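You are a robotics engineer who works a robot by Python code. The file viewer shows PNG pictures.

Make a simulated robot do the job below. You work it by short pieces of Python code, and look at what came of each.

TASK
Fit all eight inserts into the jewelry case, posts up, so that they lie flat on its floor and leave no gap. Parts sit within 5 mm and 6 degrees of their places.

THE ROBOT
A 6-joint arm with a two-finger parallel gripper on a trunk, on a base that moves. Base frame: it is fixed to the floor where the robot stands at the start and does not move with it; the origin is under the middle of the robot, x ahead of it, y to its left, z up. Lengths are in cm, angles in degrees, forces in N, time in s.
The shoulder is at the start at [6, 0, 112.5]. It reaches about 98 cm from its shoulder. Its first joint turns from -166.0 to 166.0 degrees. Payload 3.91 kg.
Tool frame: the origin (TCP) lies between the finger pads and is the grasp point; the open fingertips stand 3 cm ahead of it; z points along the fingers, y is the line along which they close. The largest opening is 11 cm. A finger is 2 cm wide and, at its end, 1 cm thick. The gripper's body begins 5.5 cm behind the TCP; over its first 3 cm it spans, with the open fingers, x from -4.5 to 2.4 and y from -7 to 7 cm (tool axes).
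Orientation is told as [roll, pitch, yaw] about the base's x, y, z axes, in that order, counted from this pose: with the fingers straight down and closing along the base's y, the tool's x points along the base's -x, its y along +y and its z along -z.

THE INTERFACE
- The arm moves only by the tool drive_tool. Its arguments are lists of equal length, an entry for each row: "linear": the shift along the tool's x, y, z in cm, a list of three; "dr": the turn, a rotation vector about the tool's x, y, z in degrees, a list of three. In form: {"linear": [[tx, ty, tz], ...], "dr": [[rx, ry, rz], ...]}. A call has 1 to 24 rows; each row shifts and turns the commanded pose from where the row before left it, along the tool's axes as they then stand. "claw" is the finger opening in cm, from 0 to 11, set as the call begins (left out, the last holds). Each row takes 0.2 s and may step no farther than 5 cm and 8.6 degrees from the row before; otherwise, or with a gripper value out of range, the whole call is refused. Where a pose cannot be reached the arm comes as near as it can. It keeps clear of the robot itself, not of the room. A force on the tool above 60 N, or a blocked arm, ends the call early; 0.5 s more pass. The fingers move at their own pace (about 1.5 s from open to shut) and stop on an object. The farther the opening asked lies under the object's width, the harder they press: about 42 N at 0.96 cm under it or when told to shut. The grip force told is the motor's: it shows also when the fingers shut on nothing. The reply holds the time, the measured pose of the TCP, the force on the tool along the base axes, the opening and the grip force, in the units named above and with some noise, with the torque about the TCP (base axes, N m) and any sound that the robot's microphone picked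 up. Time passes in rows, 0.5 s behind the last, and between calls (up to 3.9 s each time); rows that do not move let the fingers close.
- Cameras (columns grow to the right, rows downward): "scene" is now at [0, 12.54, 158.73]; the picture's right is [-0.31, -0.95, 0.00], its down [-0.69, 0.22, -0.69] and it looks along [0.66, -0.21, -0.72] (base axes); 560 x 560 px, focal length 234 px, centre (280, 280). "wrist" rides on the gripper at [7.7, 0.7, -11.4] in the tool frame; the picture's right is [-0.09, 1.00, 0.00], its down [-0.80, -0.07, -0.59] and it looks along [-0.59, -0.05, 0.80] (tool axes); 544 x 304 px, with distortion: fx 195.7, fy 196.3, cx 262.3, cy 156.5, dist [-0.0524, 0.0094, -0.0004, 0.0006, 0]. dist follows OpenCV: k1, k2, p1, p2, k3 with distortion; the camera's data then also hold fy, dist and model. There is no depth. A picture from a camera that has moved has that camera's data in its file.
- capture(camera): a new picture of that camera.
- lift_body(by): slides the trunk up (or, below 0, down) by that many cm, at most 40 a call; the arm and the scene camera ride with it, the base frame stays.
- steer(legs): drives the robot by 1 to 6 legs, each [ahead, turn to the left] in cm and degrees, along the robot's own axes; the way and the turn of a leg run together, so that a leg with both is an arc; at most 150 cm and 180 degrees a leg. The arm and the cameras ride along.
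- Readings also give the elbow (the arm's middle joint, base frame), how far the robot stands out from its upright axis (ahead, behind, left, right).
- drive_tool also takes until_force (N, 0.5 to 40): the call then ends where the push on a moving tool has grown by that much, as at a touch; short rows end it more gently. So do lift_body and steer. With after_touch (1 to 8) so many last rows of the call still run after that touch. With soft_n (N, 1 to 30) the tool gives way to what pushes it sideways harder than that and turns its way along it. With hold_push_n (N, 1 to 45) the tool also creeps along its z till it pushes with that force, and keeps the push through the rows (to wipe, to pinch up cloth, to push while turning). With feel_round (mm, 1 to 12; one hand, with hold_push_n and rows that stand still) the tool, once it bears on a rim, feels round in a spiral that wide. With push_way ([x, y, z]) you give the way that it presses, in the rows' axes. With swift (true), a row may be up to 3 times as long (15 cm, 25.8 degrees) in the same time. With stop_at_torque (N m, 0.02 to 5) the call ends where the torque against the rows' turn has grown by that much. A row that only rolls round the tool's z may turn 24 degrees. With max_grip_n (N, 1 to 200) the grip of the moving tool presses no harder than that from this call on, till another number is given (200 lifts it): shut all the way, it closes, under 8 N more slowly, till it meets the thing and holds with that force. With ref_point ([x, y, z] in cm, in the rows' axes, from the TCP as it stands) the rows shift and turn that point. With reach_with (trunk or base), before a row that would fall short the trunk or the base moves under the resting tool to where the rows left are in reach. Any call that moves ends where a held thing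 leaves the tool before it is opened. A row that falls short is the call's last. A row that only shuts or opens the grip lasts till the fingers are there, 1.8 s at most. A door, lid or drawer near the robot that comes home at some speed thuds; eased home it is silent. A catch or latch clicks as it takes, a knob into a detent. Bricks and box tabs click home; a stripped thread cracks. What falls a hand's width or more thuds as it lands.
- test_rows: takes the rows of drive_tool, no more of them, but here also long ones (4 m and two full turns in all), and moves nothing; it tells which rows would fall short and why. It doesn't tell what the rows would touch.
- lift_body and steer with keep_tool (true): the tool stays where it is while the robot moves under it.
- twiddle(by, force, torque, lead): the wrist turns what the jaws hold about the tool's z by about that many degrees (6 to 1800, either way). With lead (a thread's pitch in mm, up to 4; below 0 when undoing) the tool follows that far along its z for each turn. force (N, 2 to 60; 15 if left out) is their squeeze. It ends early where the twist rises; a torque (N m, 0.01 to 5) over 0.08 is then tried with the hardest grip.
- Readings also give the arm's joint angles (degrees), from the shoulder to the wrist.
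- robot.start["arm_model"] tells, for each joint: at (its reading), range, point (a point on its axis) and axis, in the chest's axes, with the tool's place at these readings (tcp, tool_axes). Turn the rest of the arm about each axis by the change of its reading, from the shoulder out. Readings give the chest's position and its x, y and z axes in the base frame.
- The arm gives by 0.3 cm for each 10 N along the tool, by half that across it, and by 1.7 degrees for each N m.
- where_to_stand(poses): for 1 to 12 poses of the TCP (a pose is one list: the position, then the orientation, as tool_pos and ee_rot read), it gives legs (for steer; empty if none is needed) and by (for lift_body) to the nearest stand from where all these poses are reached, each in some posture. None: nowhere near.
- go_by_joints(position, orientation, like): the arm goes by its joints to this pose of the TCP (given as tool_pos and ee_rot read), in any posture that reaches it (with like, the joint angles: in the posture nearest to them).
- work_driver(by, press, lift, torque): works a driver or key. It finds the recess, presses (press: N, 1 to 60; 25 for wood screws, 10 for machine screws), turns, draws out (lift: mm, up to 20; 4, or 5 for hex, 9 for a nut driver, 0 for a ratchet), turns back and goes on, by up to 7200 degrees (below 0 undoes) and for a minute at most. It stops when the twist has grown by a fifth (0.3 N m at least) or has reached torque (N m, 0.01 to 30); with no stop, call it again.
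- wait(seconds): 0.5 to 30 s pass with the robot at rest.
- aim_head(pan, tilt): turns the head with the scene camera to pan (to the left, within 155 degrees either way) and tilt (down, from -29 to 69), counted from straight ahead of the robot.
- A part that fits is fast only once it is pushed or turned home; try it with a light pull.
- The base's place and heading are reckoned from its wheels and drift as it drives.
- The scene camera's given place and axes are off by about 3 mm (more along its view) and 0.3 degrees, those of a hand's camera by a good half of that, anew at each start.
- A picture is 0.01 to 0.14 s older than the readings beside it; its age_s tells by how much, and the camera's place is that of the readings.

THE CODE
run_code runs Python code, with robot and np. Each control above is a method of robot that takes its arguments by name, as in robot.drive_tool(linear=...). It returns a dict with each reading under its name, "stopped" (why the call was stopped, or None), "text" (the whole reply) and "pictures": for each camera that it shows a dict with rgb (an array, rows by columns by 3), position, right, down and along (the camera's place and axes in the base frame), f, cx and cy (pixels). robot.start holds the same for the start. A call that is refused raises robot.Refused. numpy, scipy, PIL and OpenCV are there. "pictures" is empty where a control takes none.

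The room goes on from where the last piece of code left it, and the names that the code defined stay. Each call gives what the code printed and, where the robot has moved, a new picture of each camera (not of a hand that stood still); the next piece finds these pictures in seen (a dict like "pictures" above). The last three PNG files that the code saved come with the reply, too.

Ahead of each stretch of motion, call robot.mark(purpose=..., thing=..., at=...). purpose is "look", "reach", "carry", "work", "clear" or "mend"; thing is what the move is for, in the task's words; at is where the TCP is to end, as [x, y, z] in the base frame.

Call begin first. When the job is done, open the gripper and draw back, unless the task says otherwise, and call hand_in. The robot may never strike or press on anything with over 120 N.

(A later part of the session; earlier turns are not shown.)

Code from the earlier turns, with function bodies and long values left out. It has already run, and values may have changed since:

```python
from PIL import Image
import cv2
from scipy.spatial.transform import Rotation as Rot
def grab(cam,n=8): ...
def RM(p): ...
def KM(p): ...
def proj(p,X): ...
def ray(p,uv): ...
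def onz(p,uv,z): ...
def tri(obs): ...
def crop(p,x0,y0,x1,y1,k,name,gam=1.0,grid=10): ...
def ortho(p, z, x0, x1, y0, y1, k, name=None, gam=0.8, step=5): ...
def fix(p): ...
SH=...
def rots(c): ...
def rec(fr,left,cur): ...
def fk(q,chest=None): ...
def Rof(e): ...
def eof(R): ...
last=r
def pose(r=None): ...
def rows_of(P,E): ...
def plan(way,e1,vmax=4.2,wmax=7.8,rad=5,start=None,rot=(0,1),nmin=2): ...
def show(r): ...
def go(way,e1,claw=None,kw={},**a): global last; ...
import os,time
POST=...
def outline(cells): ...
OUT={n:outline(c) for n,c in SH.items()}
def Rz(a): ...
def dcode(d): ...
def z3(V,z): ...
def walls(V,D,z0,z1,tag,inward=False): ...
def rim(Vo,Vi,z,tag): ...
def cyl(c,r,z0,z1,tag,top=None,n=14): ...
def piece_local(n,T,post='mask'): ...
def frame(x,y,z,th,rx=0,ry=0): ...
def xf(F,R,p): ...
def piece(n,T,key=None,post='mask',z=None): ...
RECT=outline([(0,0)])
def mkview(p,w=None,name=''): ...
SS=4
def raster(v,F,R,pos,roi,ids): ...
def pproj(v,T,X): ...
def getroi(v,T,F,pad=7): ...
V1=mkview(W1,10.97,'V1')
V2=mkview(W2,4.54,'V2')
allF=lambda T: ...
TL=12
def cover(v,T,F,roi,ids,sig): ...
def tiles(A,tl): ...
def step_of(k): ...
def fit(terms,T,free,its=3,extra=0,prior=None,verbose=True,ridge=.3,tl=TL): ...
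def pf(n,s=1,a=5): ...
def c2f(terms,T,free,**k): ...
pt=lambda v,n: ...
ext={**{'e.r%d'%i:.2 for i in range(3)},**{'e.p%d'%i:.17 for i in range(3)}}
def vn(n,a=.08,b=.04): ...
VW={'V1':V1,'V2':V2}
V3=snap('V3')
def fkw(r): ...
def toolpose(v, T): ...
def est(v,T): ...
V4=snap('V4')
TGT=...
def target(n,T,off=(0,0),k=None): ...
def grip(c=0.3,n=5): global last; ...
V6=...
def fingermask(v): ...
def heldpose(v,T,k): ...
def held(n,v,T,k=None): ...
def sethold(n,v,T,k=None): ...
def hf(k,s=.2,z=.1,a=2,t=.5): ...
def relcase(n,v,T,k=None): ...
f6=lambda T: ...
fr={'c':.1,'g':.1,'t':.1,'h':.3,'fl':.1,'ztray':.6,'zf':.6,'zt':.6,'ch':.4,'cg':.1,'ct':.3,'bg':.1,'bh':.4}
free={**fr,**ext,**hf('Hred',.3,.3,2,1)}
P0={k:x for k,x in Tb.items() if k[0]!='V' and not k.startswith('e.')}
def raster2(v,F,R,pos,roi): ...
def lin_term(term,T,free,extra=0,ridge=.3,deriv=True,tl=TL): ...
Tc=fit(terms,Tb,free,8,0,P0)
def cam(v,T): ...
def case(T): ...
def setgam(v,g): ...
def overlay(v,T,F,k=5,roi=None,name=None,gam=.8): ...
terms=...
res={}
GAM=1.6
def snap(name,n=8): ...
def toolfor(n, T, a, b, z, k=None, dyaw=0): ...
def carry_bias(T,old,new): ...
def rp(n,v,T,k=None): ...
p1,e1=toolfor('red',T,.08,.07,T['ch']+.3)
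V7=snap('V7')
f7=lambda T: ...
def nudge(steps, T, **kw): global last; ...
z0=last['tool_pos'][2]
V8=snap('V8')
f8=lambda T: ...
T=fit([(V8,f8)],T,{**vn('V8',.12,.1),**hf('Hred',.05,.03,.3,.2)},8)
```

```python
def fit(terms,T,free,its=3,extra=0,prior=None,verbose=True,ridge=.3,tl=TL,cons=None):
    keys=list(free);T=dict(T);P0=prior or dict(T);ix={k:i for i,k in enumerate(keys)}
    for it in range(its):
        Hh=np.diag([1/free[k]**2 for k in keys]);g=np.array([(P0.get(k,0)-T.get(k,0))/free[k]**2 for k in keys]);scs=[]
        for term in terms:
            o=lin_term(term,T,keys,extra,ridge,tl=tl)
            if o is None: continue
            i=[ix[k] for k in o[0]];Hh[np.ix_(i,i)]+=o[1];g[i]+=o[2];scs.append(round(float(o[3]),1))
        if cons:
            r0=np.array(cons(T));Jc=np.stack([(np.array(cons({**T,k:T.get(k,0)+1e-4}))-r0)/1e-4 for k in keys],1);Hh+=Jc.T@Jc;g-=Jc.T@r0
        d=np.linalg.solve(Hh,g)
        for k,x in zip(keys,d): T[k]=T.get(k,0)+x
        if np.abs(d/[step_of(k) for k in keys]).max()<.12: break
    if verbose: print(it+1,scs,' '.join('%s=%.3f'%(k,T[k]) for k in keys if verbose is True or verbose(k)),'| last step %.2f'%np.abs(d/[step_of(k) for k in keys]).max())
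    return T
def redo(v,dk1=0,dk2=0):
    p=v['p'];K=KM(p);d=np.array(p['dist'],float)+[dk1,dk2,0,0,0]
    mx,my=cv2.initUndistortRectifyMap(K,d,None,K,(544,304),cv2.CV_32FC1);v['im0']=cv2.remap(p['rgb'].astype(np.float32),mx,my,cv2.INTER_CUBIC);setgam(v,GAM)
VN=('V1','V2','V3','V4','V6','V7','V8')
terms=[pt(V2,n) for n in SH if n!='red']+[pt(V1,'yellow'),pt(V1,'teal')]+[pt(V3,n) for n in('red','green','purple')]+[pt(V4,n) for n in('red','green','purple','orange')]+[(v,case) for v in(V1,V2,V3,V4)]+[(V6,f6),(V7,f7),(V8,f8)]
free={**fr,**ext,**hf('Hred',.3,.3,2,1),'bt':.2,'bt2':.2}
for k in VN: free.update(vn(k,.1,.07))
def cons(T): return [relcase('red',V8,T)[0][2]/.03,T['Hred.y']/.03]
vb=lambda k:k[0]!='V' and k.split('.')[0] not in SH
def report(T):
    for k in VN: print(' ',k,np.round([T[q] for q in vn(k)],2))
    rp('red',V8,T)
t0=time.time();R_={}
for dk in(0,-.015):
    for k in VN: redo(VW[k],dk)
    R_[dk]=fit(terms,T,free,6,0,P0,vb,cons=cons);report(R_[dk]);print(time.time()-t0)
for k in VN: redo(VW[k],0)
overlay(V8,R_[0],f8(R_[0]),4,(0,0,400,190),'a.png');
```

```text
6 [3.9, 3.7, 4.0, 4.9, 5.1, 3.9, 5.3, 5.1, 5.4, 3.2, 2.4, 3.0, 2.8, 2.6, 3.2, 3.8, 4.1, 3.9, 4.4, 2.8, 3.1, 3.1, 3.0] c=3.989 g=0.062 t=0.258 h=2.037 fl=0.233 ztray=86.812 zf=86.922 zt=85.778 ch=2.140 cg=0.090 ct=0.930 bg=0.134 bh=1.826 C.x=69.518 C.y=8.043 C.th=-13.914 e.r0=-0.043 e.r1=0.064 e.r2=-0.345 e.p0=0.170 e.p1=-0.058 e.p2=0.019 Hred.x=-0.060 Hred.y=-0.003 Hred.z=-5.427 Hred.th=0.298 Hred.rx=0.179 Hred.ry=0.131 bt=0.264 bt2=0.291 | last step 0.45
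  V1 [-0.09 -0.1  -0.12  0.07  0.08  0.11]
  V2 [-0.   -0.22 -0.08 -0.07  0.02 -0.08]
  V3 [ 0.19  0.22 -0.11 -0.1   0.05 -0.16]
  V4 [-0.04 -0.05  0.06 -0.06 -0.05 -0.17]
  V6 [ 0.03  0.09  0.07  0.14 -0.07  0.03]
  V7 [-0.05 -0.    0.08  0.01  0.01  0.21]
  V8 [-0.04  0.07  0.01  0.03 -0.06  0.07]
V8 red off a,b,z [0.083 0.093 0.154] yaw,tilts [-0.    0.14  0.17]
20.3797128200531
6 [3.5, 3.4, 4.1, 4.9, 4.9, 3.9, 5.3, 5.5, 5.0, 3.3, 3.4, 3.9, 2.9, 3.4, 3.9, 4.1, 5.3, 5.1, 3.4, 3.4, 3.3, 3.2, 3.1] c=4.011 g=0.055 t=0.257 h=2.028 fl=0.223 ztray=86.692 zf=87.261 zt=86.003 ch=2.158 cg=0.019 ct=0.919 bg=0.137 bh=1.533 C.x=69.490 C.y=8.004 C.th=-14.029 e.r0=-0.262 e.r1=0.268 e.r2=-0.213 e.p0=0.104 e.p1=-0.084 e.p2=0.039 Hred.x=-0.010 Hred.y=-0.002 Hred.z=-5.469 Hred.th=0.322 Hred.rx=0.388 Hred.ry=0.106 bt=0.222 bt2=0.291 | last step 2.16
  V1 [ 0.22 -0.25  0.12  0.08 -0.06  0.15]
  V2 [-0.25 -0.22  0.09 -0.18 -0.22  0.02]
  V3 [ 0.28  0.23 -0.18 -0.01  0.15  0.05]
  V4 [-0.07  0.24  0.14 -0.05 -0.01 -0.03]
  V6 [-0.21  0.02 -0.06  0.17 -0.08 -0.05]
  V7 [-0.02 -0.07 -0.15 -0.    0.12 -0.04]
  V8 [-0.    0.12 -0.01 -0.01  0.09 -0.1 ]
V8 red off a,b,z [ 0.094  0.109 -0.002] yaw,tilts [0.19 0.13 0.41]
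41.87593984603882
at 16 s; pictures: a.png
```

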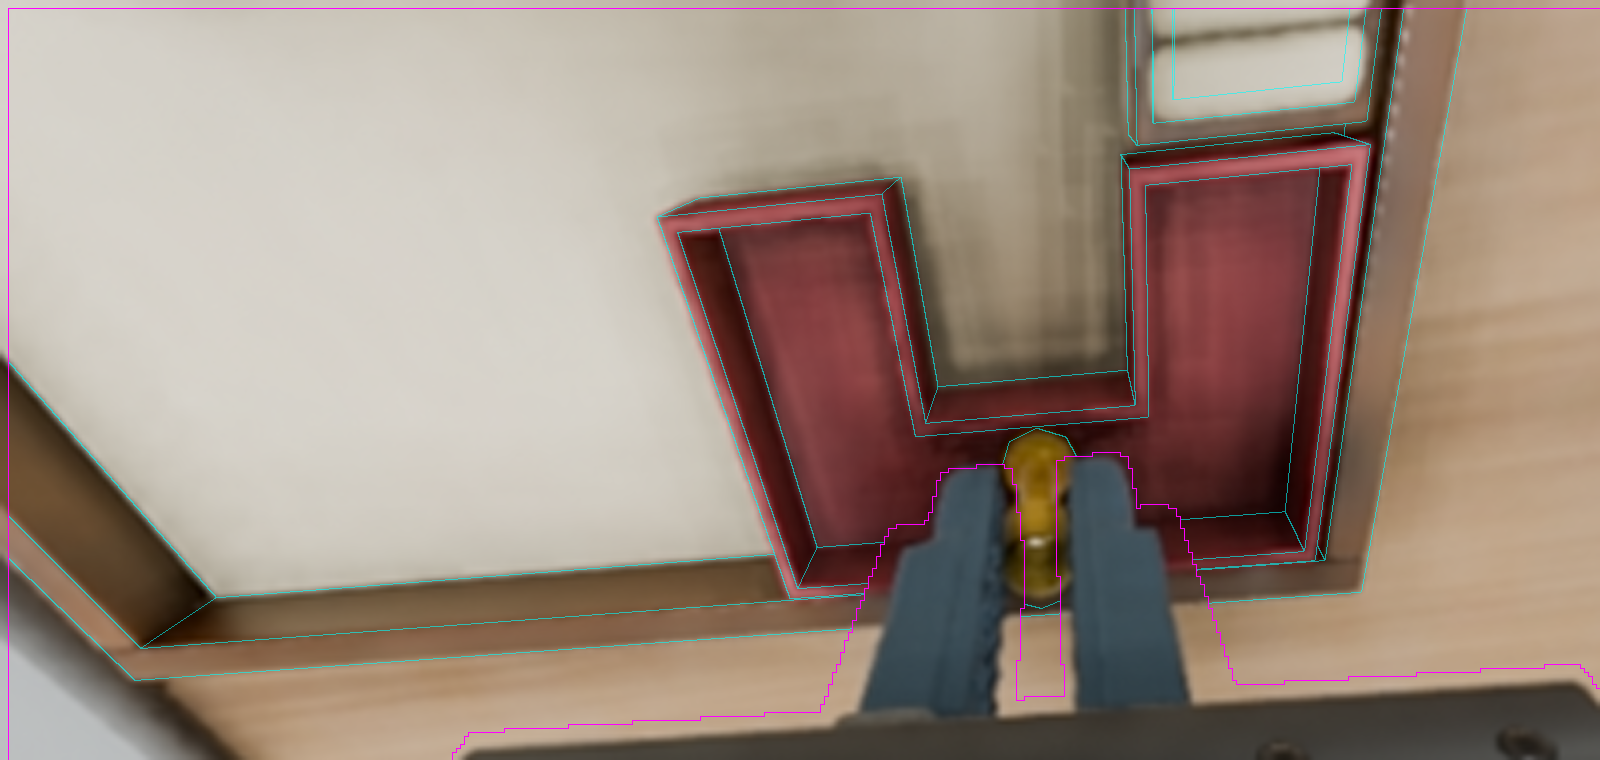

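```python
_lin0=lin_term
import inspect
def lin_term(term,T,free,extra=0,ridge=.3,deriv=True,tl=TL):
    v,fn=term[:2]
    if 'dist' in v['p']:
        key=(T.get('dk1',0),T.get('dk2',0))
        if v.get('dkey',(0,0))!=key: redo(v,*key);v['dkey']=key
    F=fn(T);roi=getroi(v,T,[f for f in F if f[0]!='X'],5+int(2*extra));x0,y0,x1,y1=roi
    if len(term)>2: x0,y0,x1,y1=roi=(max(x0,term[2][0]),max(y0,term[2][1]),min(x1,term[2][2]),min(y1,term[2][3]))
    if x1-x0<6 or y1-y0<6: return None
    ids={'bg':0,'X':1};sig=np.hypot(v.get('sig',.85),extra);R,pos=cam(v,T)
    FI,Z=raster2(v,F,R,pos,roi);vis=np.bincount(FI.ravel(),minlength=len(F)+1)>0
    lut=np.array([ids.setdefault(t,len(ids)) if vis[i] else 0 for i,(t,q) in enumerate(F)]+[0],np.uint8);ID=lut[FI]
    H,Wd=y1-y0,x1-x0;nf=len(ids)
    pix=((np.arange(H*SS)//SS)[:,None]*Wd+(np.arange(Wd*SS)//SS)[None]).astype(np.int32)
    A=np.bincount((pix*nf+ID).ravel(),minlength=H*Wd*nf).reshape(H,Wd,nf).astype(np.float32)/SS**2
    A=cv2.GaussianBlur(A,(0,0),sig,borderType=cv2.BORDER_REPLICATE).reshape(H,Wd,nf)
    im=v['im'] if not extra else cv2.GaussianBlur(v['im'],(0,0),extra)
    ok=v['ok'] if not extra else cv2.erode(v['ok'],np.ones((1+2*int(extra),)*2,np.uint8))
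    w=ok[y0:y1,x0:x1]*(A[...,1]<.03)*(cv2.dilate((A.max(-1)<.9).astype(np.uint8),np.ones((3,3),np.uint8))>0)
    wt=tiles(w[...,None].astype(np.float32),tl);sel=wt.sum((1,2))>5
    if sel.sum()<2: return None
    wt=wt[sel];At=tiles(A,tl)[sel];It=tiles(im[y0:y1,x0:x1],tl)[sel];w0=wt.copy()
    for it in range(3):
        Aw=At*wt;G=Aw.transpose(0,2,1)@At;b=Aw.transpose(0,2,1)@It
        cm=np.linalg.solve(G.sum(0)+.05*np.eye(nf),b.sum(0)+.05*100);Gi=np.linalg.inv(G+ridge*np.eye(nf,dtype=np.float32)).astype(np.float32)
        col=(Gi@(b+ridge*cm)).astype(np.float32);res=It-At@col;e=np.sqrt((res**2).mean(-1,keepdims=True))
        sc=max(np.median(e[w0>0]),1.5)
        # equalise: a tile of high contrast is no more exact than one of medium contrast
        mu=(It*w0).sum(1,keepdims=True)/w0.sum(1,keepdims=True);ct=np.sqrt((((It-mu)**2*w0).sum((1,2),keepdims=True))/(3*w0.sum((1,2),keepdims=True)))
        st_=np.sqrt(2.5**2+(EQ*ct)**2)
        if it<2: wt=w0/(1+(e/(2.*st_))**2)
    if not deriv: return float((np.log(1+(e/(2*st_))**2)*w0).sum()/w0.sum()),int(w0.sum())
    colall=np.zeros((len(sel),nf,3),np.float32);colall[:]=cm;colall[sel]=col;ntx=-(-Wd//tl)
    Q=np.vstack([q for t,q in F]);UV=pproj(v,T,Q);US=(UV-[x0,y0]+.5)*SS-.5
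    ln=np.array([len(q) for t,q in F]);st=np.r_[0,np.cumsum(ln)[:-1]];mx=min(ln.max(),20)
    Ea=np.vstack([st[:,None]+np.arange(mx)%ln[:,None],np.zeros((1,mx),int)]);Eb=np.vstack([st[:,None]+(np.arange(mx)+1)%ln[:,None],np.zeros((1,mx),int)])
    ya,xa=np.nonzero(ID[:,1:]!=ID[:,:-1]);yb,xb=np.nonzero(ID[1:]!=ID[:-1])
    ax=np.r_[np.zeros(len(ya),int),np.ones(len(yb),int)];Y0=np.r_[ya,yb];X0=np.r_[xa,xb];Y1=Y0+ax;X1=X0+1-ax
    px=pix[Y0,X0];ti=(px//Wd//tl)*ntx+(px%Wd)//tl;kp=(ID[Y0,X0]!=1)&(ID[Y1,X1]!=1)
    ax,Y0,X0,Y1,X1,px,ti=[a[kp] for a in(ax,Y0,X0,Y1,X1,px,ti)];Pm=np.c_[(X0+X1)/2,(Y0+Y1)/2];ar=np.arange(len(ax))
    def near(f):
        a,b=US[Ea[f]],US[Eb[f]];d=b-a;t=np.clip(((Pm[:,None]-a)*d).sum(-1)/((d*d).sum(-1)+1e-9),0,1)
        ds=np.linalg.norm(a+t[...,None]*d-Pm[:,None],axis=-1);j=ds.argmin(1)
        return np.where(f==len(F),99,ds[ar,j]),Ea[f,j],Eb[f,j],t[ar,j]
    n0,n1=near(FI[Y0,X0]),near(FI[Y1,X1])
    u0=np.where((n0[0]<.7)&(n1[0]<.7),Z[Y0,X0]>Z[Y1,X1],n0[0]<n1[0]);ia,ib,tt=[np.where(u0,n0[i],n1[i]) for i in(1,2,3)]
    d=US[ib]-US[ia];nr=np.c_[-d[:,1],d[:,0]];nr/=np.linalg.norm(nr,axis=1,keepdims=True)+1e-9
    dc=colall[ti,ID[Y0,X0]]-colall[ti,ID[Y1,X1]];px1=pix[Y1,X1]
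    J=[];ks=[]
    for k in free:
        if k[0]=='V' and not k.startswith(v['name']+'.'): continue
        if k in('dk1','dk2'):
            if 'dist' not in v['p']: continue
            q=(Pm+.5)/SS-.5+[x0,y0]-KM(v['p'])[:2,2];r2=(q**2).sum(1,keepdims=True)/196**2;f_=q*r2**int(k[2])/(1-.15*r2+.047*r2**2)
        else:
            T2=dict(T);h=1e-4;T2[k]=T.get(k,0)+h
            fl=(pproj(v,T2,np.vstack([q for t,q in fn(T2)]))-UV)/h
            if np.abs(fl).max()<1e-3: continue
            f_=fl[ia]*(1-tt[:,None])+fl[ib]*tt[:,None]
        m=(f_*nr).sum(1)*nr[ar,ax]/SS/2
        d=np.stack([np.bincount(px,dc[:,c]*m,H*Wd)+np.bincount(px1,dc[:,c]*m,H*Wd) for c in range(3)],-1).reshape(H,Wd,3).astype(np.float32)
        J.append(tiles(cv2.GaussianBlur(d,(0,0),sig),tl)[sel]);ks.append(k)
    if not J: return None
    sw=(np.sqrt(wt)/st_).astype(float);At=At.astype(float);Aw=Aw.astype(float);Gi=np.linalg.inv(Aw.transpose(0,2,1)@At+ridge*np.eye(nf));mk=np.repeat(w0>0,3,-1)
    Jp=np.stack([((d-At@(Gi@(Aw.transpose(0,2,1)@d)))*sw)[mk] for d in J],1);Jr=np.stack([(d*sw)[mk] for d in J],1)
    s2=v.get('infl',40);Hm=(Jr.T@Jp)/s2
    return ks,(Hm+Hm.T)/2,Jr.T@(res*sw)[mk]/s2,sc
EQ=.15
def step_of(k):
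    s=k.split('.')[-1]
    return .25 if s in('th','rx','ry') else .08 if s in('r0','r1','r2') else .01 if s=='c' else .003 if s[:2]=='dk' else .3 if s in('dfx','dfy','dcx','dcy') else .04
T0=R_[0]
for sg in(.7,.85,1.,1.15):
    for k in VN: VW[k]['sig']=sg
    print(sg,np.mean([lin_term(t,T0,[],deriv=False)[0] for t in terms]))
for k in VN: VW[k]['sig']=.9
t0=time.time()
Ta=fit(terms,T0,free,8,0,P0,vb,cons=cons);report(Ta);print(np.mean([lin_term(t,Ta,[],deriv=False)[0] for t in terms]))
Tk=fit(terms,Ta,{**free,'dk1':.02,'dk2':.01,'dfx':2,'dfy':2,'dcx':2,'dcy':2},10,0,P0,vb,cons=cons);report(Tk);print(np.mean([lin_term(t,Tk,[],deriv=False)[0] for t in terms]),time.time()-t0)
```

```text
0.7 0.32958629533000616
0.85 0.3114151954650879
1.0 0.3158494674641153
1.15 0.3334591032370277
8 [3.7, 3.6, 3.8, 4.9, 5.3, 4.0, 5.2, 5.3, 4.5, 2.8, 2.5, 3.1, 2.7, 2.7, 3.1, 3.8, 4.6, 4.0, 4.4, 2.5, 3.2, 3.1, 3.1] c=4.004 g=0.061 t=0.257 h=2.046 fl=0.230 ztray=86.635 zf=87.065 zt=85.818 ch=2.137 cg=0.024 ct=0.932 bg=0.141 bh=1.840 C.x=69.511 C.y=7.970 C.th=-14.009 e.r0=-0.023 e.r1=-0.010 e.r2=-0.245 e.p0=0.189 e.p1=-0.022 e.p2=0.027 Hred.x=-0.005 Hred.y=-0.004 Hred.z=-5.488 Hred.th=0.179 Hred.rx=0.220 Hred.ry=0.209 bt=0.249 bt2=0.307 | last step 0.27
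  V1 [-0.01 -0.   -0.03  0.02  0.01  0.02]
  V2 [-0.   -0.05 -0.09 -0.11 -0.02 -0.03]
  V3 [ 0.02  0.11 -0.02  0.03  0.02 -0.02]
  V4 [ 0.08 -0.03  0.03  0.06 -0.05 -0.04]
  V6 [ 0.01  0.01  0.01  0.09 -0.03 -0.05]
  V7 [-0.06 -0.06  0.06 -0.06  0.07  0.13]
  V8 [-0.05  0.01 -0.03 -0.03 -0.01 -0.02]
V8 red off a,b,z [0.107 0.081 0.052] yaw,tilts [-0.03  0.06  0.15]
0.29415286559125653
10 [3.6, 3.5, 3.8, 5.0, 5.2, 3.9, 5.2, 5.3, 4.6, 2.8, 2.5, 3.0, 2.7, 2.6, 3.1, 3.8, 4.5, 4.1, 4.5, 2.6, 3.2, 3.1, 3.1] c=4.007 g=0.060 t=0.257 h=2.051 fl=0.229 ztray=86.567 zf=87.053 zt=85.781 ch=2.144 cg=0.033 ct=0.933 bg=0.149 bh=1.909 C.x=69.487 C.y=7.963 C.th=-14.012 e.r0=-0.040 e.r1=0.025 e.r2=-0.235 e.p0=0.198 e.p1=-0.014 e.p2=0.008 Hred.x=-0.011 Hred.y=-0.005 Hred.z=-5.522 Hred.th=0.178 Hred.rx=0.216 Hred.ry=0.185 bt=0.247 bt2=0.311 dk1=-0.002 dk2=0.001 dfx=0.496 dfy=0.049 dcx=0.270 dcy=0.264 | last step 0.18
  V1 [ 0.02  0.   -0.01  0.04 -0.    0.03]
  V2 [-0.04 -0.05 -0.08 -0.12 -0.03 -0.03]
  V3 [ 0.02  0.12 -0.02  0.02  0.02  0.02]
  V4 [ 0.09 -0.    0.03  0.05 -0.05  0.  ]
  V6 [ 0.01 -0.    0.    0.09 -0.02 -0.08]
  V7 [-0.05 -0.07  0.05 -0.05  0.08  0.1 ]
  V8 [-0.05 -0.   -0.04 -0.02 -0.01 -0.04]
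V8 red off a,b,z [0.1   0.079 0.053] yaw,tilts [-0.03  0.08  0.12]
0.2945022621880407 65.0436954498291
at 16 s; pictures: none, as the robot has not moved
```

```python
T=dict(Ta)
for k in VN: redo(VW[k],0,0);VW[k]['dkey']=(0,0)
_snap=snap
def snap(name,n=8):
    v=mkview(fix(grab('wrist',n)),last['gripper_width'],name);v['read']=last;VW[name]=v;fingermask(v);setgam(v,GAM);v['sig']=.9;return v
robot.mark(purpose='carry',thing='red U insert',at=[79.42,13.76,92.58])
nudge([(-.08,-.01,0),(-.08,0,0)],T,until_force=3)
V9=snap('V9');f9=lambda T:held('red',V9,T)+case(T)
T=fit([(V9,f9)],T,{**vn('V9',.08,.06),**hf('Hred',.05,.03,.3,.2)},8,verbose=False);rp('red',V9,T)
def setdown(n,v,T):
    R,p=heldpose(v,T,'H'+n);T=dict(T);k='P'+n
    T[k+'.x'],T[k+'.y'],T[k+'.th']=p[0],p[1],Rot.from_matrix(R@Rz(90)).as_euler('zxy',degrees=True)[0];return T
placed=[]
def pl(n,T): return piece(n,T,'P'+n,z=T['zf'])
def inside(T): return case(T)+[f for n in placed for f in pl(n,T)]
def release():
    global last
    last=robot.drive_tool(linear=[[0,0,0]],dr=[[0,0,0]],claw=3.2);show(last)
T=setdown('red',V9,T);placed.append('red')
p0,e0=pose();robot.mark(purpose='clear',thing='red U insert',at=[p0[0],p0[1],98])
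release()
ZH=95.8
tg=[T['blue.x'],T['blue.y']];robot.mark(purpose='reach',thing='blue J insert',at=[*tg,ZH])
p0,e0=pose()
go([[p0[0],p0[1],99.5],[*tg,99.5],[*tg,ZH]],[0,0,T['blue.th']],rot=(.1,.9),rad=4,vmax=4.8)
V10=snap('V10');Tt=c2f([pt(V10,'blue')],T,pf('blue'));print(est(V10,Tt))
overlay(V10,Tt,[f for n in SH if n not in placed for f in piece(n,Tt)],3,(0,0,544,200),'a.png');
```

```text
{'stopped': None, 'time_s': 16.3, 'tool_pos': [79.44, 13.76, 92.58], 'ee_rot': [0.0, -0.3, -14.2], 'ft_force': [-1.5, 0.1, 0.6], 'moment': [0.03, 0.0, -0.05], 'gripper_width': 1.23, 'grip_force': 42.0, 'joint angles': [-23.1, 52.8, 0.0, 76.6, -0.2, 50.4, 27.9]}
V9 red off a,b,z [0.04  0.082 0.066] yaw,tilts [ 0.04 -0.19  0.28]
{'stopped': None, 'time_s': 17.0, 'tool_pos': [79.47, 13.79, 92.54], 'ee_rot': [0.0, -0.3, -14.2], 'ft_force': [0.4, 1.1, -0.4], 'moment': [-0.03, 0.0, 0.0], 'gripper_width': 3.17, 'grip_force': 0.0, 'joint angles': [-23.1, 52.8, 0.0, 76.6, -0.2, 50.4, 27.9]}
{'stopped': None, 'time_s': 21.3, 'tool_pos': [61.77, -49.65, 95.98], 'ee_rot': [-0.1, 0.2, 16.2], 'ft_force': [0.9, 0.1, -0.1], 'moment': [0.0, -0.04, -0.02], 'gripper_width': 3.17, 'grip_force': 0.2, 'joint angles': [36.8, 52.0, 0.0, 72.2, -0.3, 55.8, -62.5]}
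4 [2.5] blue.x=61.934 blue.y=-49.823 blue.th=16.309 | last step 0.07
(array([ 61.74484149, -49.71706668,  96.04362699]), array([-0.248019  ,  0.29512009, 16.28120992]))
at 21 s; pictures: scene, wrist, a.png
```

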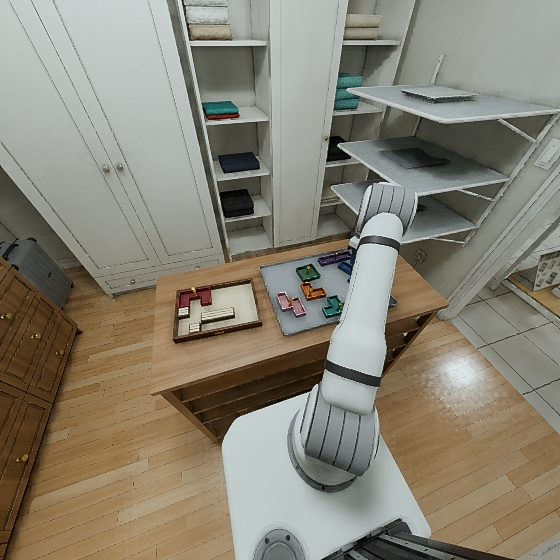

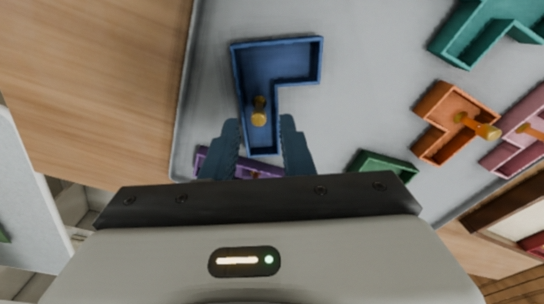

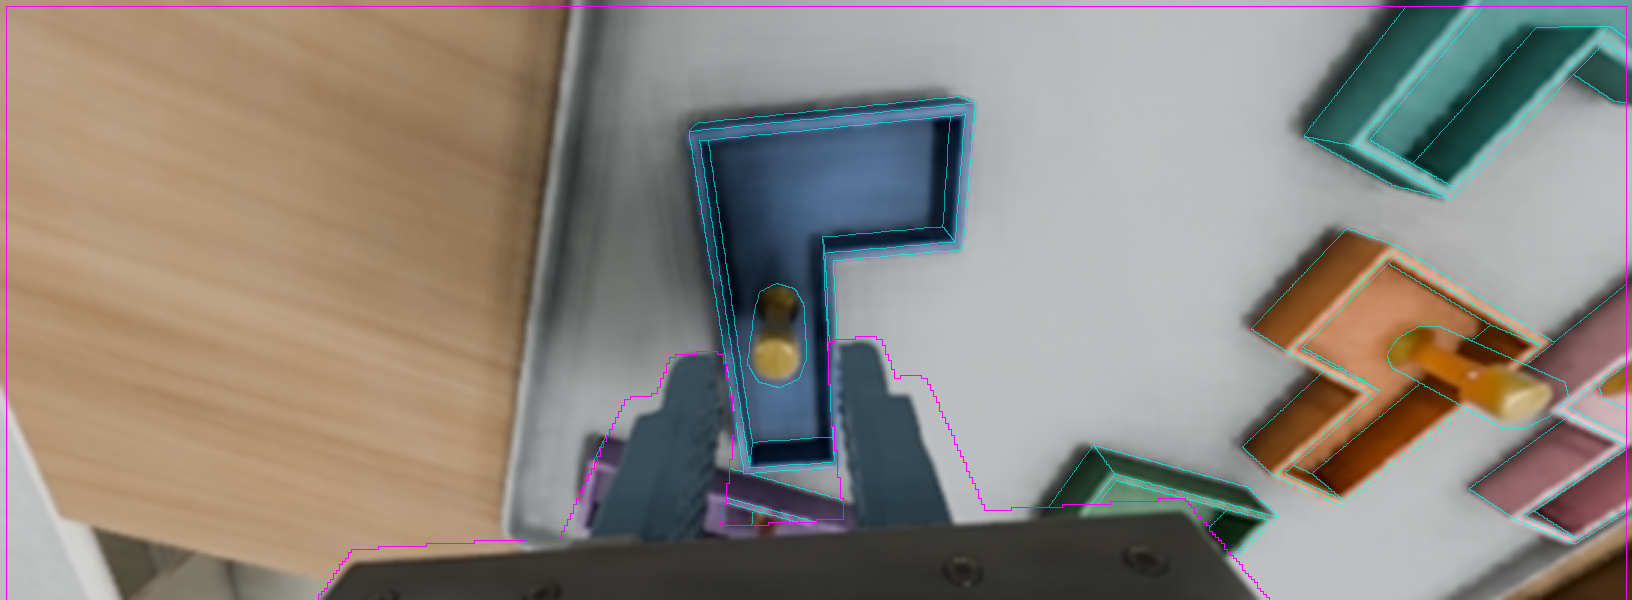

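```python
NAME={'red':'red U insert','blue':'blue J insert','green':'green square insert','yellow':'yellow short insert','teal':'teal T insert','pink':'pink S insert','purple':'purple long insert','orange':'orange corner insert'}
ZG=92.15;cnt=[10]
def nxt(): cnt[0]+=1;return snap('V%d'%cnt[0])
def take(n,v,T,yaw):
    tg=[T[n+'.x'],T[n+'.y']];robot.mark(purpose='reach',thing=NAME[n],at=[*tg,ZG])
    p0,e0=est(v,T)
    go([[*tg,(p0[2]+ZG)/2],[*tg,ZG]],[0,0,yaw],start=(p0,e0),vmax=1.6,rad=1)
    grip();assert 1.1<last['gripper_width']<1.45 and last['grip_force']>20
    g=nxt();T=sethold(n,g,T);h='H'+n;T[h+'.y']=0
    T=fit([(g,lambda T:held(n,g,T))],T,hf(h,.2,.08,2,.3),8)
    return g,T
def bring(n,g,T,a,b,k=None,gap=.6):
    p0,e0=est(g,T);p1,e1=toolfor(n,T,a,b,T['ch']+gap,k)
    dy=T['C.th']+(TGT[n][1] if k is None else k)-T[n+'.th'];e1[2]+=360*round((e0[2]+dy-e1[2])/360)
    robot.mark(purpose='carry',thing=NAME[n],at=[p1[0],p1[1],p1[2]-T['ch']-gap]);print('to',p1.round(2),e1.round(2))
    go([[p0[0],p0[1],99.6],[p1[0],p1[1],99.8],p1],e1,start=(p0,e0),rot=(.13,.85),rad=3,vmax=4.5)
    assert 1.1<last['gripper_width']<1.45
def look(n,T,k=None,prev=None,name='a.png',movable=True):
    v=nxt();f=lambda T:held(n,v,T)+inside(T)
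    if prev: T=carry_bias(T,prev['name'],v['name'])
    P=dict(T)
    for q in vn(v['name']): P[q]=0
    T=fit([(v,f)],T,{**vn(v['name'],.08,.08),**hf('H'+n,.1,.04,1,.2)},2,1.2,P,False,ridge=1,tl=16)
    fr_={**vn(v['name'],.08,.08),**hf('H'+n,.1,.04,1,.2)}
    if movable:
        for m in placed: fr_.update(pf('P'+m,.06,.4))
    T=fit([(v,f)],T,fr_,8,0,P);rp(n,v,T,k);where(T);gaps(n,v,T)
    overlay(v,T,f(T),3,(0,0,544,200),name);return v,T
def where(T):
    Rc,pc=frame(T['C.x'],T['C.y'],0,T['C.th'])
    for m in placed:
        (a,b),k0=TGT[m];d=Rc.T@([T['P'+m+'.x'],T['P'+m+'.y'],0]-pc)-[(a-3.5)*T['c'],(b-2.5)*T['c'],0]
        print('   placed',m,d[:2].round(3),round((T['P'+m+'.th']-T['C.th']-k0+45)%90-45,2))
def polys(T):
    Rc,pc=frame(T['C.x'],T['C.y'],0,T['C.th']);V,N,D=RECT;c=T['c'];O={}
    O['wall']=((V-.5)*[7*c,5*c]-N*T['cg'])[::-1]
    for i,(a,b,w) in enumerate([(1,0,1),(0,2,1),(2,1,3)]): O['block%d'%i]=(V*[w,1]+[a-3.5,b-2.5])*c+N*T['bg']
    for m in placed: O[m]=ppoly(m,T,*frame(T['P'+m+'.x'],T['P'+m+'.y'],0,T['P'+m+'.th']))
    return O
def ppoly(n,T,R,p):
    Rc,pc=frame(T['C.x'],T['C.y'],0,T['C.th']);V,N,D=OUT[n]
    return ((z3((V-POST[n])*T['c']+N*T['g'],0)@R.T+p-pc)@Rc)[:,:2]
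def sidegaps(Pp,O):
    out={}
    for i in range(len(Pp)):
        a,b=Pp[i],Pp[(i+1)%len(Pp)];d=(b-a)/np.linalg.norm(b-a);nr=np.array([d[1],-d[0]])
        side={(1,0):'R',(-1,0):'L',(0,1):'F',(0,-1):'N'}[tuple(int(x) for x in nr.round())]
        for m,Qp in O.items():
            for j in range(len(Qp)):
                c,e=Qp[j],Qp[(j+1)%len(Qp)]
                if (e-c)@d>-.9*np.linalg.norm(e-c): continue
                lo,hi=max(0,(e-a)@d),min((b-a)@d,(c-a)@d)
                if hi-lo<.6: continue
                gs=[(e+(c-e)*(s-(e-a)@d)/((c-e)@d)-a)@nr for s in(lo,hi)]
                if abs(min(gs))<1.2: out[side,m]=min(out.get((side,m),9),min(gs))
    return out
def gaps(n,v,T):
    o=sidegaps(ppoly(n,T,*heldpose(v,T,'H'+n)),polys(T))
    print('   gaps',' | '.join(s+': '+' '.join('%s %.2f'%(m,x) for (s_,m),x in o.items() if s_==s) for s in 'LRNF'));return o
T=Tt
g,T=take('blue',V10,T,T['blue.th'])
bring('blue',g,T,.04,0.)
v,T=look('blue',T)
```

```text
{'stopped': None, 'time_s': 22.5, 'tool_pos': [62.08, -49.77, 92.17], 'ee_rot': [0.3, -0.2, 16.2], 'ft_force': [-0.3, 0.2, 0.2], 'moment': [-0.01, 0.01, 0.02], 'gripper_width': 3.17, 'grip_force': 0.0, 'joint angles': [36.8, 55.5, 0.0, 71.8, 0.3, 53.0, -62.9]}
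{'stopped': None, 'time_s': 23.2, 'tool_pos': [62.1, -49.78, 92.14], 'ee_rot': [0.3, -0.1, 16.2], 'ft_force': [-0.4, 0.0, -0.4], 'moment': [0.01, 0.01, 0.01], 'gripper_width': 1.25, 'grip_force': 40.1, 'joint angles': [36.8, 55.5, 0.0, 71.7, 0.2, 53.0, -62.8]}
5 [2.4] Hblue.x=-0.087 Hblue.y=-0.030 Hblue.z=-5.525 Hblue.th=0.079 Hblue.rx=-0.370 Hblue.ry=-0.005 | last step 0.11
to [70.44 11.73 95.33] [   0.37    0.   -104.09]
{'stopped': None, 'time_s': 29.2, 'tool_pos': [70.85, 11.76, 95.3], 'ee_rot': [0.1, -0.2, -103.9], 'ft_force': [-0.3, 0.0, -0.2], 'moment': [-0.06, 0.0, 0.02], 'gripper_width': 1.25, 'grip_force': 39.6, 'joint angles': [-23.1, 40.0, 0.0, 97.9, -0.3, 42.0, 117.7]}
8 [3.8] V12.r0=-0.135 V12.r1=-0.082 V12.r2=-0.120 V12.p0=-0.073 V12.p1=0.134 V12.p2=0.066 Hblue.x=-0.071 Hblue.y=-0.034 Hblue.z=-5.505 Hblue.th=0.175 Hblue.rx=-0.338 Hblue.ry=-0.003 Pred.x=79.308 Pred.y=13.732 Pred.th=-13.921 | last step 0.26
V12 blue off a,b,z [0.176 0.022 2.748] yaw,tilts [ 0.35 -0.38 -0.23]
   placed red [0.047 0.103] 0.09
   gaps L: block1 0.37 red 0.21 | R: red 0.01 | N: block2 0.21 | F: red 0.20
at 29 s; pictures: scene, wrist, a.png
```

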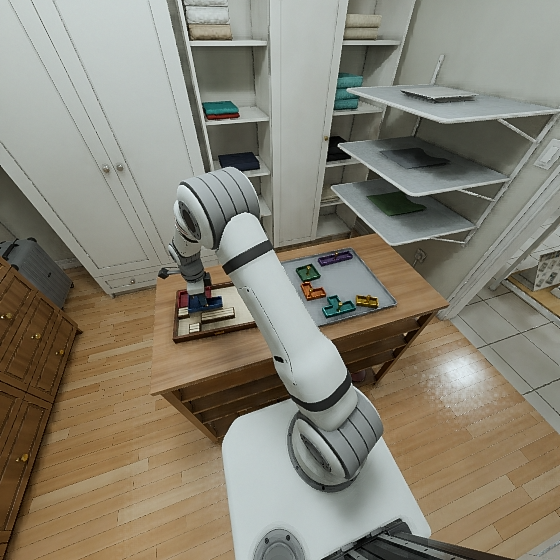

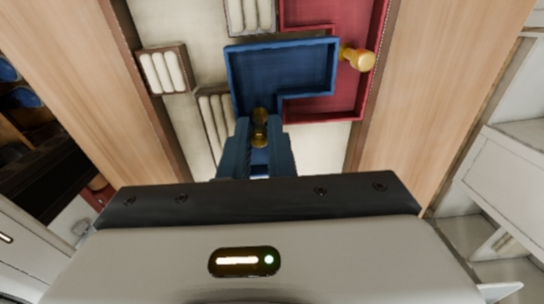

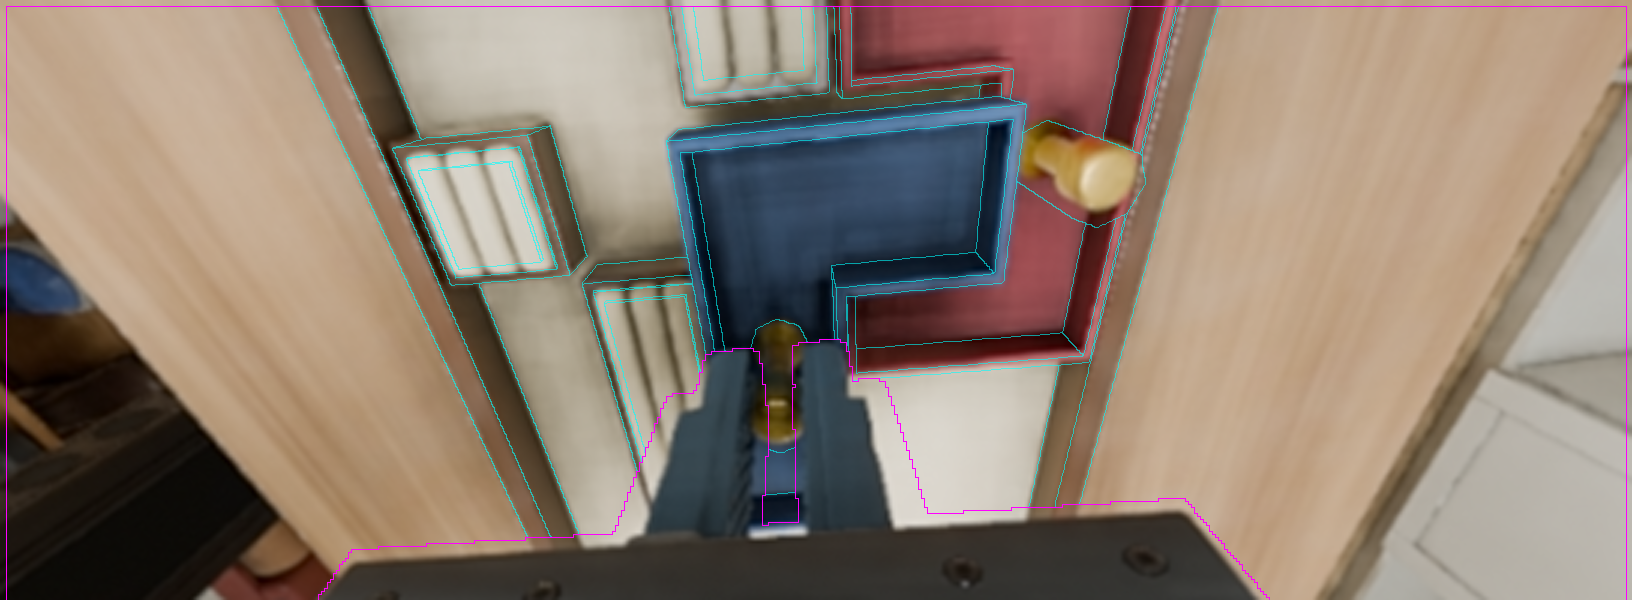

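```python
nudge([(-.06,-.01,-.25,-.18),(-.05,-.01,-.22,-.14)],T)
v,T=look('blue',T,prev=v)
```

```text
{'stopped': None, 'time_s': 30.0, 'tool_pos': [70.86, 11.79, 94.85], 'ee_rot': [0.2, 0.0, -104.3], 'ft_force': [0.8, 0.1, -0.8], 'moment': [-0.03, 0.0, -0.01], 'gripper_width': 1.25, 'grip_force': 39.5, 'joint angles': [-23.2, 40.4, 0.0, 97.8, -0.4, 41.6, 118.3]}
5 [3.6] V13.r0=-0.106 V13.r1=-0.095 V13.r2=-0.142 V13.p0=-0.132 V13.p1=0.123 V13.p2=0.083 Hblue.x=-0.070 Hblue.y=-0.029 Hblue.z=-5.516 Hblue.th=0.207 Hblue.rx=-0.329 Hblue.ry=0.039 Pred.x=79.324 Pred.y=13.790 Pred.th=-13.955 | last step 0.09
V13 blue off a,b,z [0.151 0.015 2.339] yaw,tilts [-0.09 -0.38 -0.13]
   placed red [-0.014  0.105] 0.05
   gaps L: block1 0.35 red 0.28 | R: red -0.05 | N: block2 0.21 | F: red 0.20
at 30 s; pictures: scene, wrist, a.png
```

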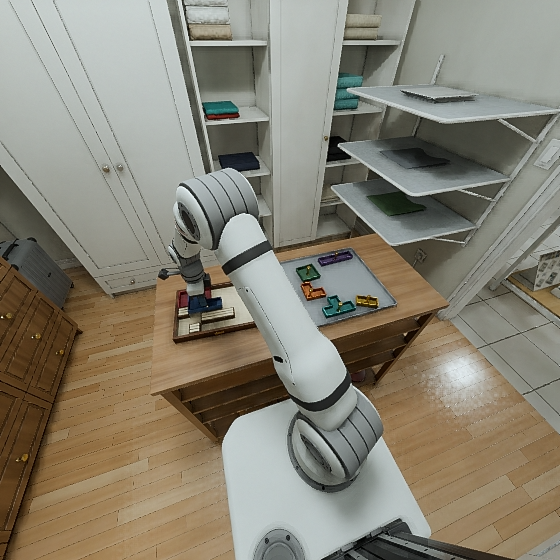

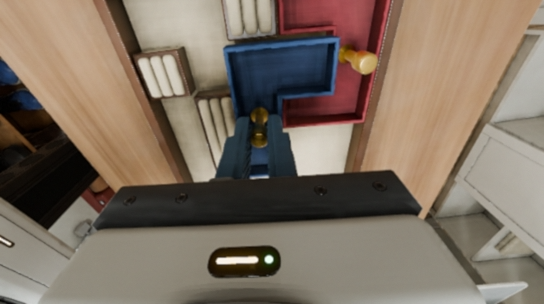

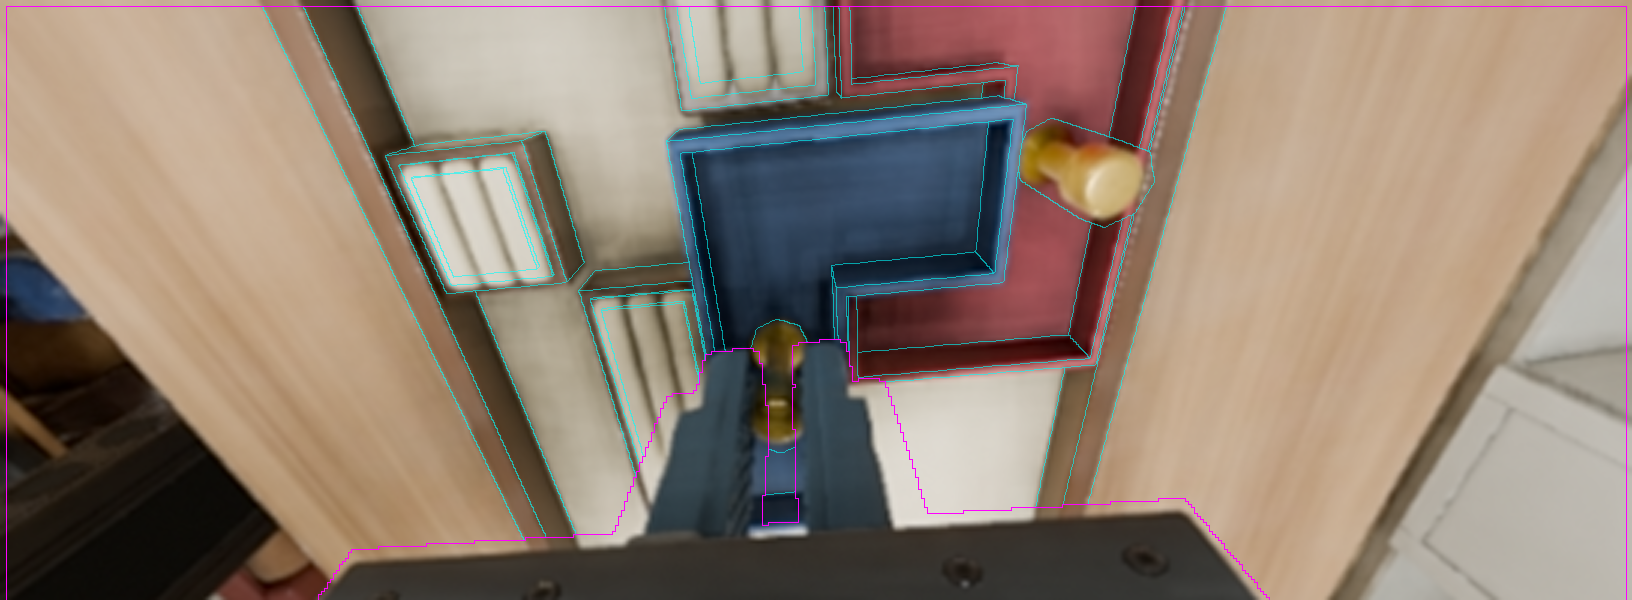

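```python
nudge([(-.08,0,-.04,.05),(-.07,0,-.04,0)],T)
v,T=look('blue',T,prev=v)
overlay(v,T,held('blue',v,T)+inside(T),10,(210,0,360,135),'b.png');
```

```text
{'stopped': None, 'time_s': 30.6, 'tool_pos': [70.71, 11.85, 94.83], 'ee_rot': [0.2, 0.0, -104.3], 'ft_force': [-0.6, 0.5, -0.8], 'moment': [0.01, 0.03, 0.03], 'gripper_width': 1.25, 'grip_force': 39.3, 'joint angles': [-23.3, 40.5, 0.0, 97.9, -0.4, 41.5, 118.4]}
5 [3.5] V14.r0=-0.123 V14.r1=-0.218 V14.r2=-0.216 V14.p0=-0.158 V14.p1=0.229 V14.p2=0.059 Hblue.x=-0.071 Hblue.y=-0.026 Hblue.z=-5.509 Hblue.th=0.247 Hblue.rx=-0.349 Hblue.ry=0.090 Pred.x=79.346 Pred.y=13.854 Pred.th=-14.108 | last step 0.11
V14 blue off a,b,z [ 0.024 -0.027  2.252] yaw,tilts [-0.14 -0.53 -0.02]
   placed red [-0.081  0.11 ] -0.1
   gaps L: block1 0.22 red 0.24 | R: red -0.00 | N: block2 0.16 | F: red 0.25
at 31 s; pictures: scene, wrist, a.png, b.png
```

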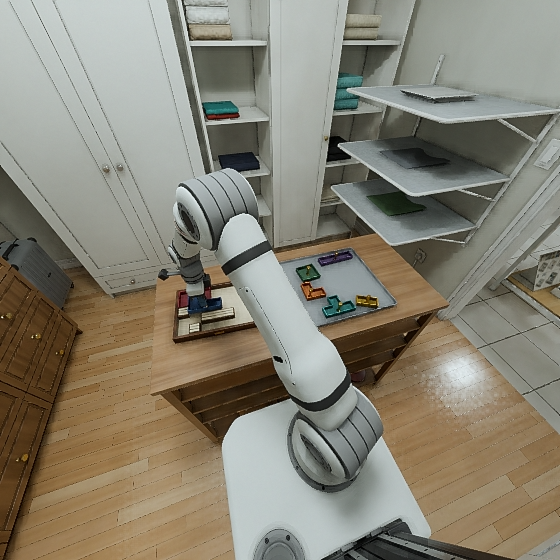

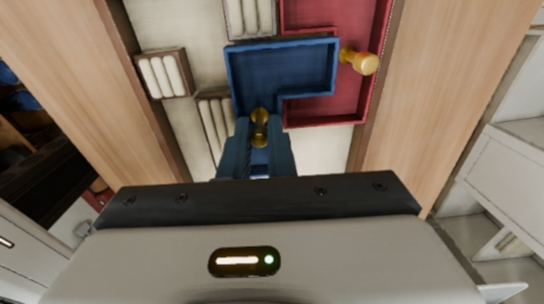

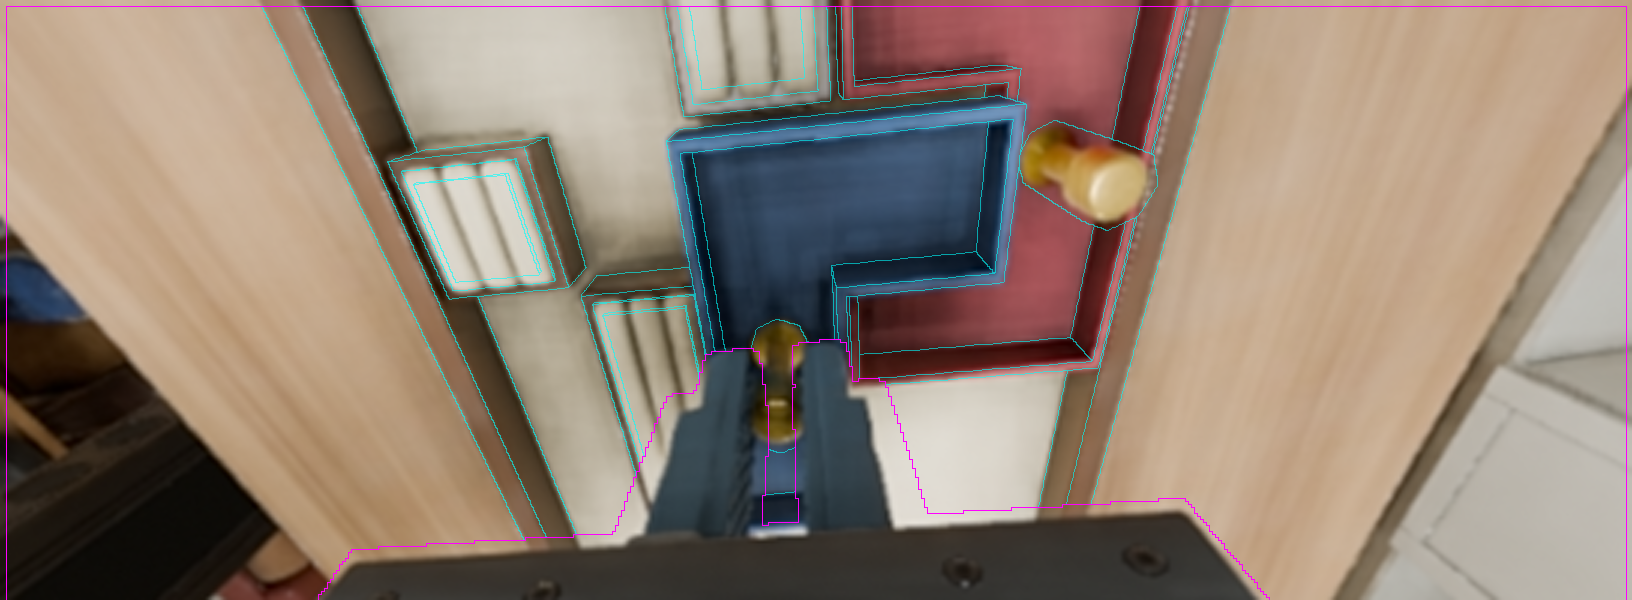

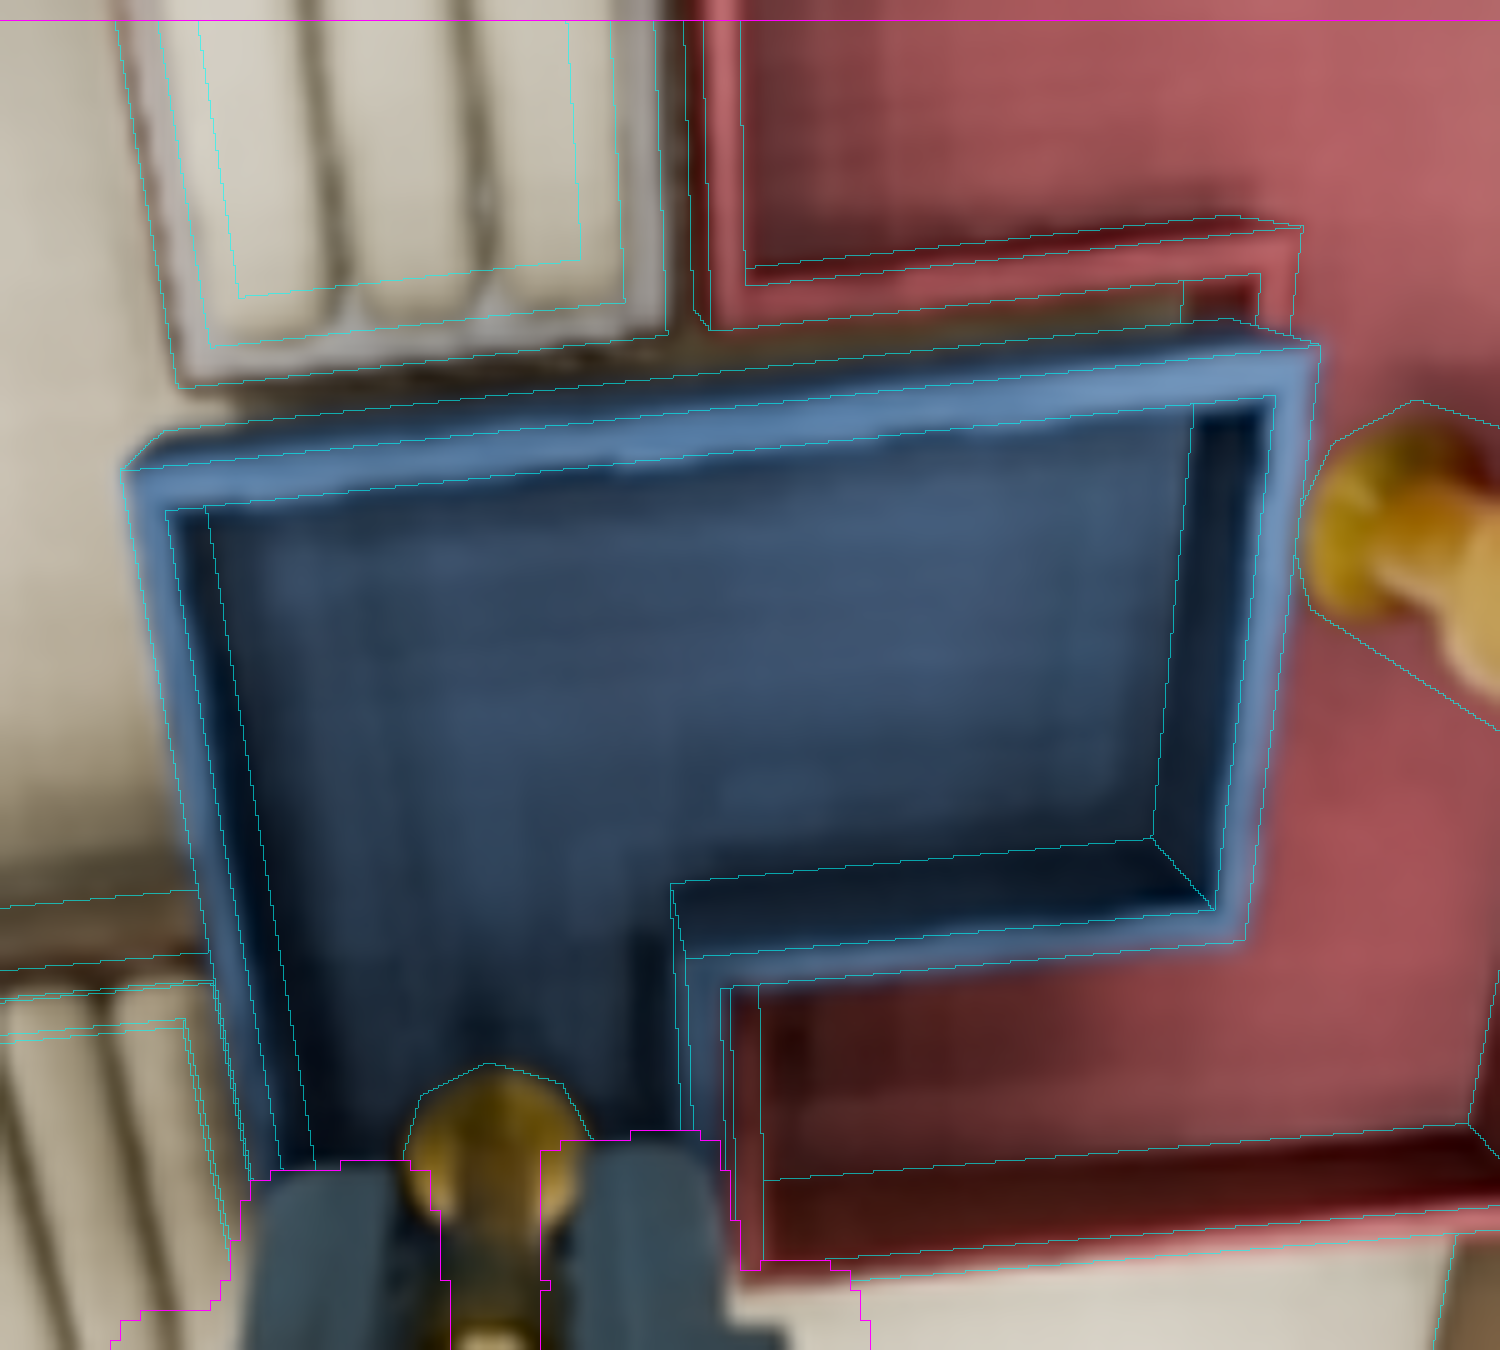

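```python
def insert(first,depth,T,F=3.5):
    # first: small corrections; then slow past the rim, quicker in the middle, slow at the floor
    st=list(first);left=depth+sum(s[2] for s in st)
    for d in(.12,.15,.2): st.append((0,0,-d));left-=d
    m=max(left-.45,0);k=int(np.ceil(m/.38));st+=[(0,0,-m/k)]*k+[(0,0,-.2)]+[(0,0,-.13)]*4
    z0=last['tool_pos'][2];nudge(st,T,until_force=F);print('sank %.2f of %.2f'%(z0-last['tool_pos'][2],depth))
insert([(-.06,0,-.02),(-.04,0,-.04)],2.25,T)
v,T=look('blue',T,prev=v)
```

```text
{'stopped': "stopped in row 7: the force on the tool changed by as much as was asked; the commanded pose now lies on the row's line, as far along as the tool got", 'time_s': 32.5, 'tool_pos': [70.7, 11.94, 94.35], 'ee_rot': [0.2, 0.0, -104.3], 'ft_force': [-0.2, 0.3, -0.2], 'moment': [-0.02, 0.0, 0.03], 'gripper_width': 1.25, 'grip_force': 39.8, 'joint angles': [-23.4, 41.0, 0.0, 97.8, -0.4, 41.0, 118.4]}
sank 0.48 of 2.25
6 [3.4] V15.r0=-0.093 V15.r1=-0.280 V15.r2=-0.254 V15.p0=-0.062 V15.p1=0.225 V15.p2=0.065 Hblue.x=-0.074 Hblue.y=-0.027 Hblue.z=-5.522 Hblue.th=0.249 Hblue.rx=-0.393 Hblue.ry=0.123 Pred.x=79.351 Pred.y=13.860 Pred.th=-14.266 | last step 0.05
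V15 blue off a,b,z [-0.093  0.006  1.708] yaw,tilts [-0.08 -0.66 -0.02]
   placed red [-0.089  0.113] -0.26
   gaps L: block1 0.11 red 0.14 | R: red 0.10 | N: block2 0.20 | F: red 0.21
at 33 s; pictures: scene, wrist, a.png
```

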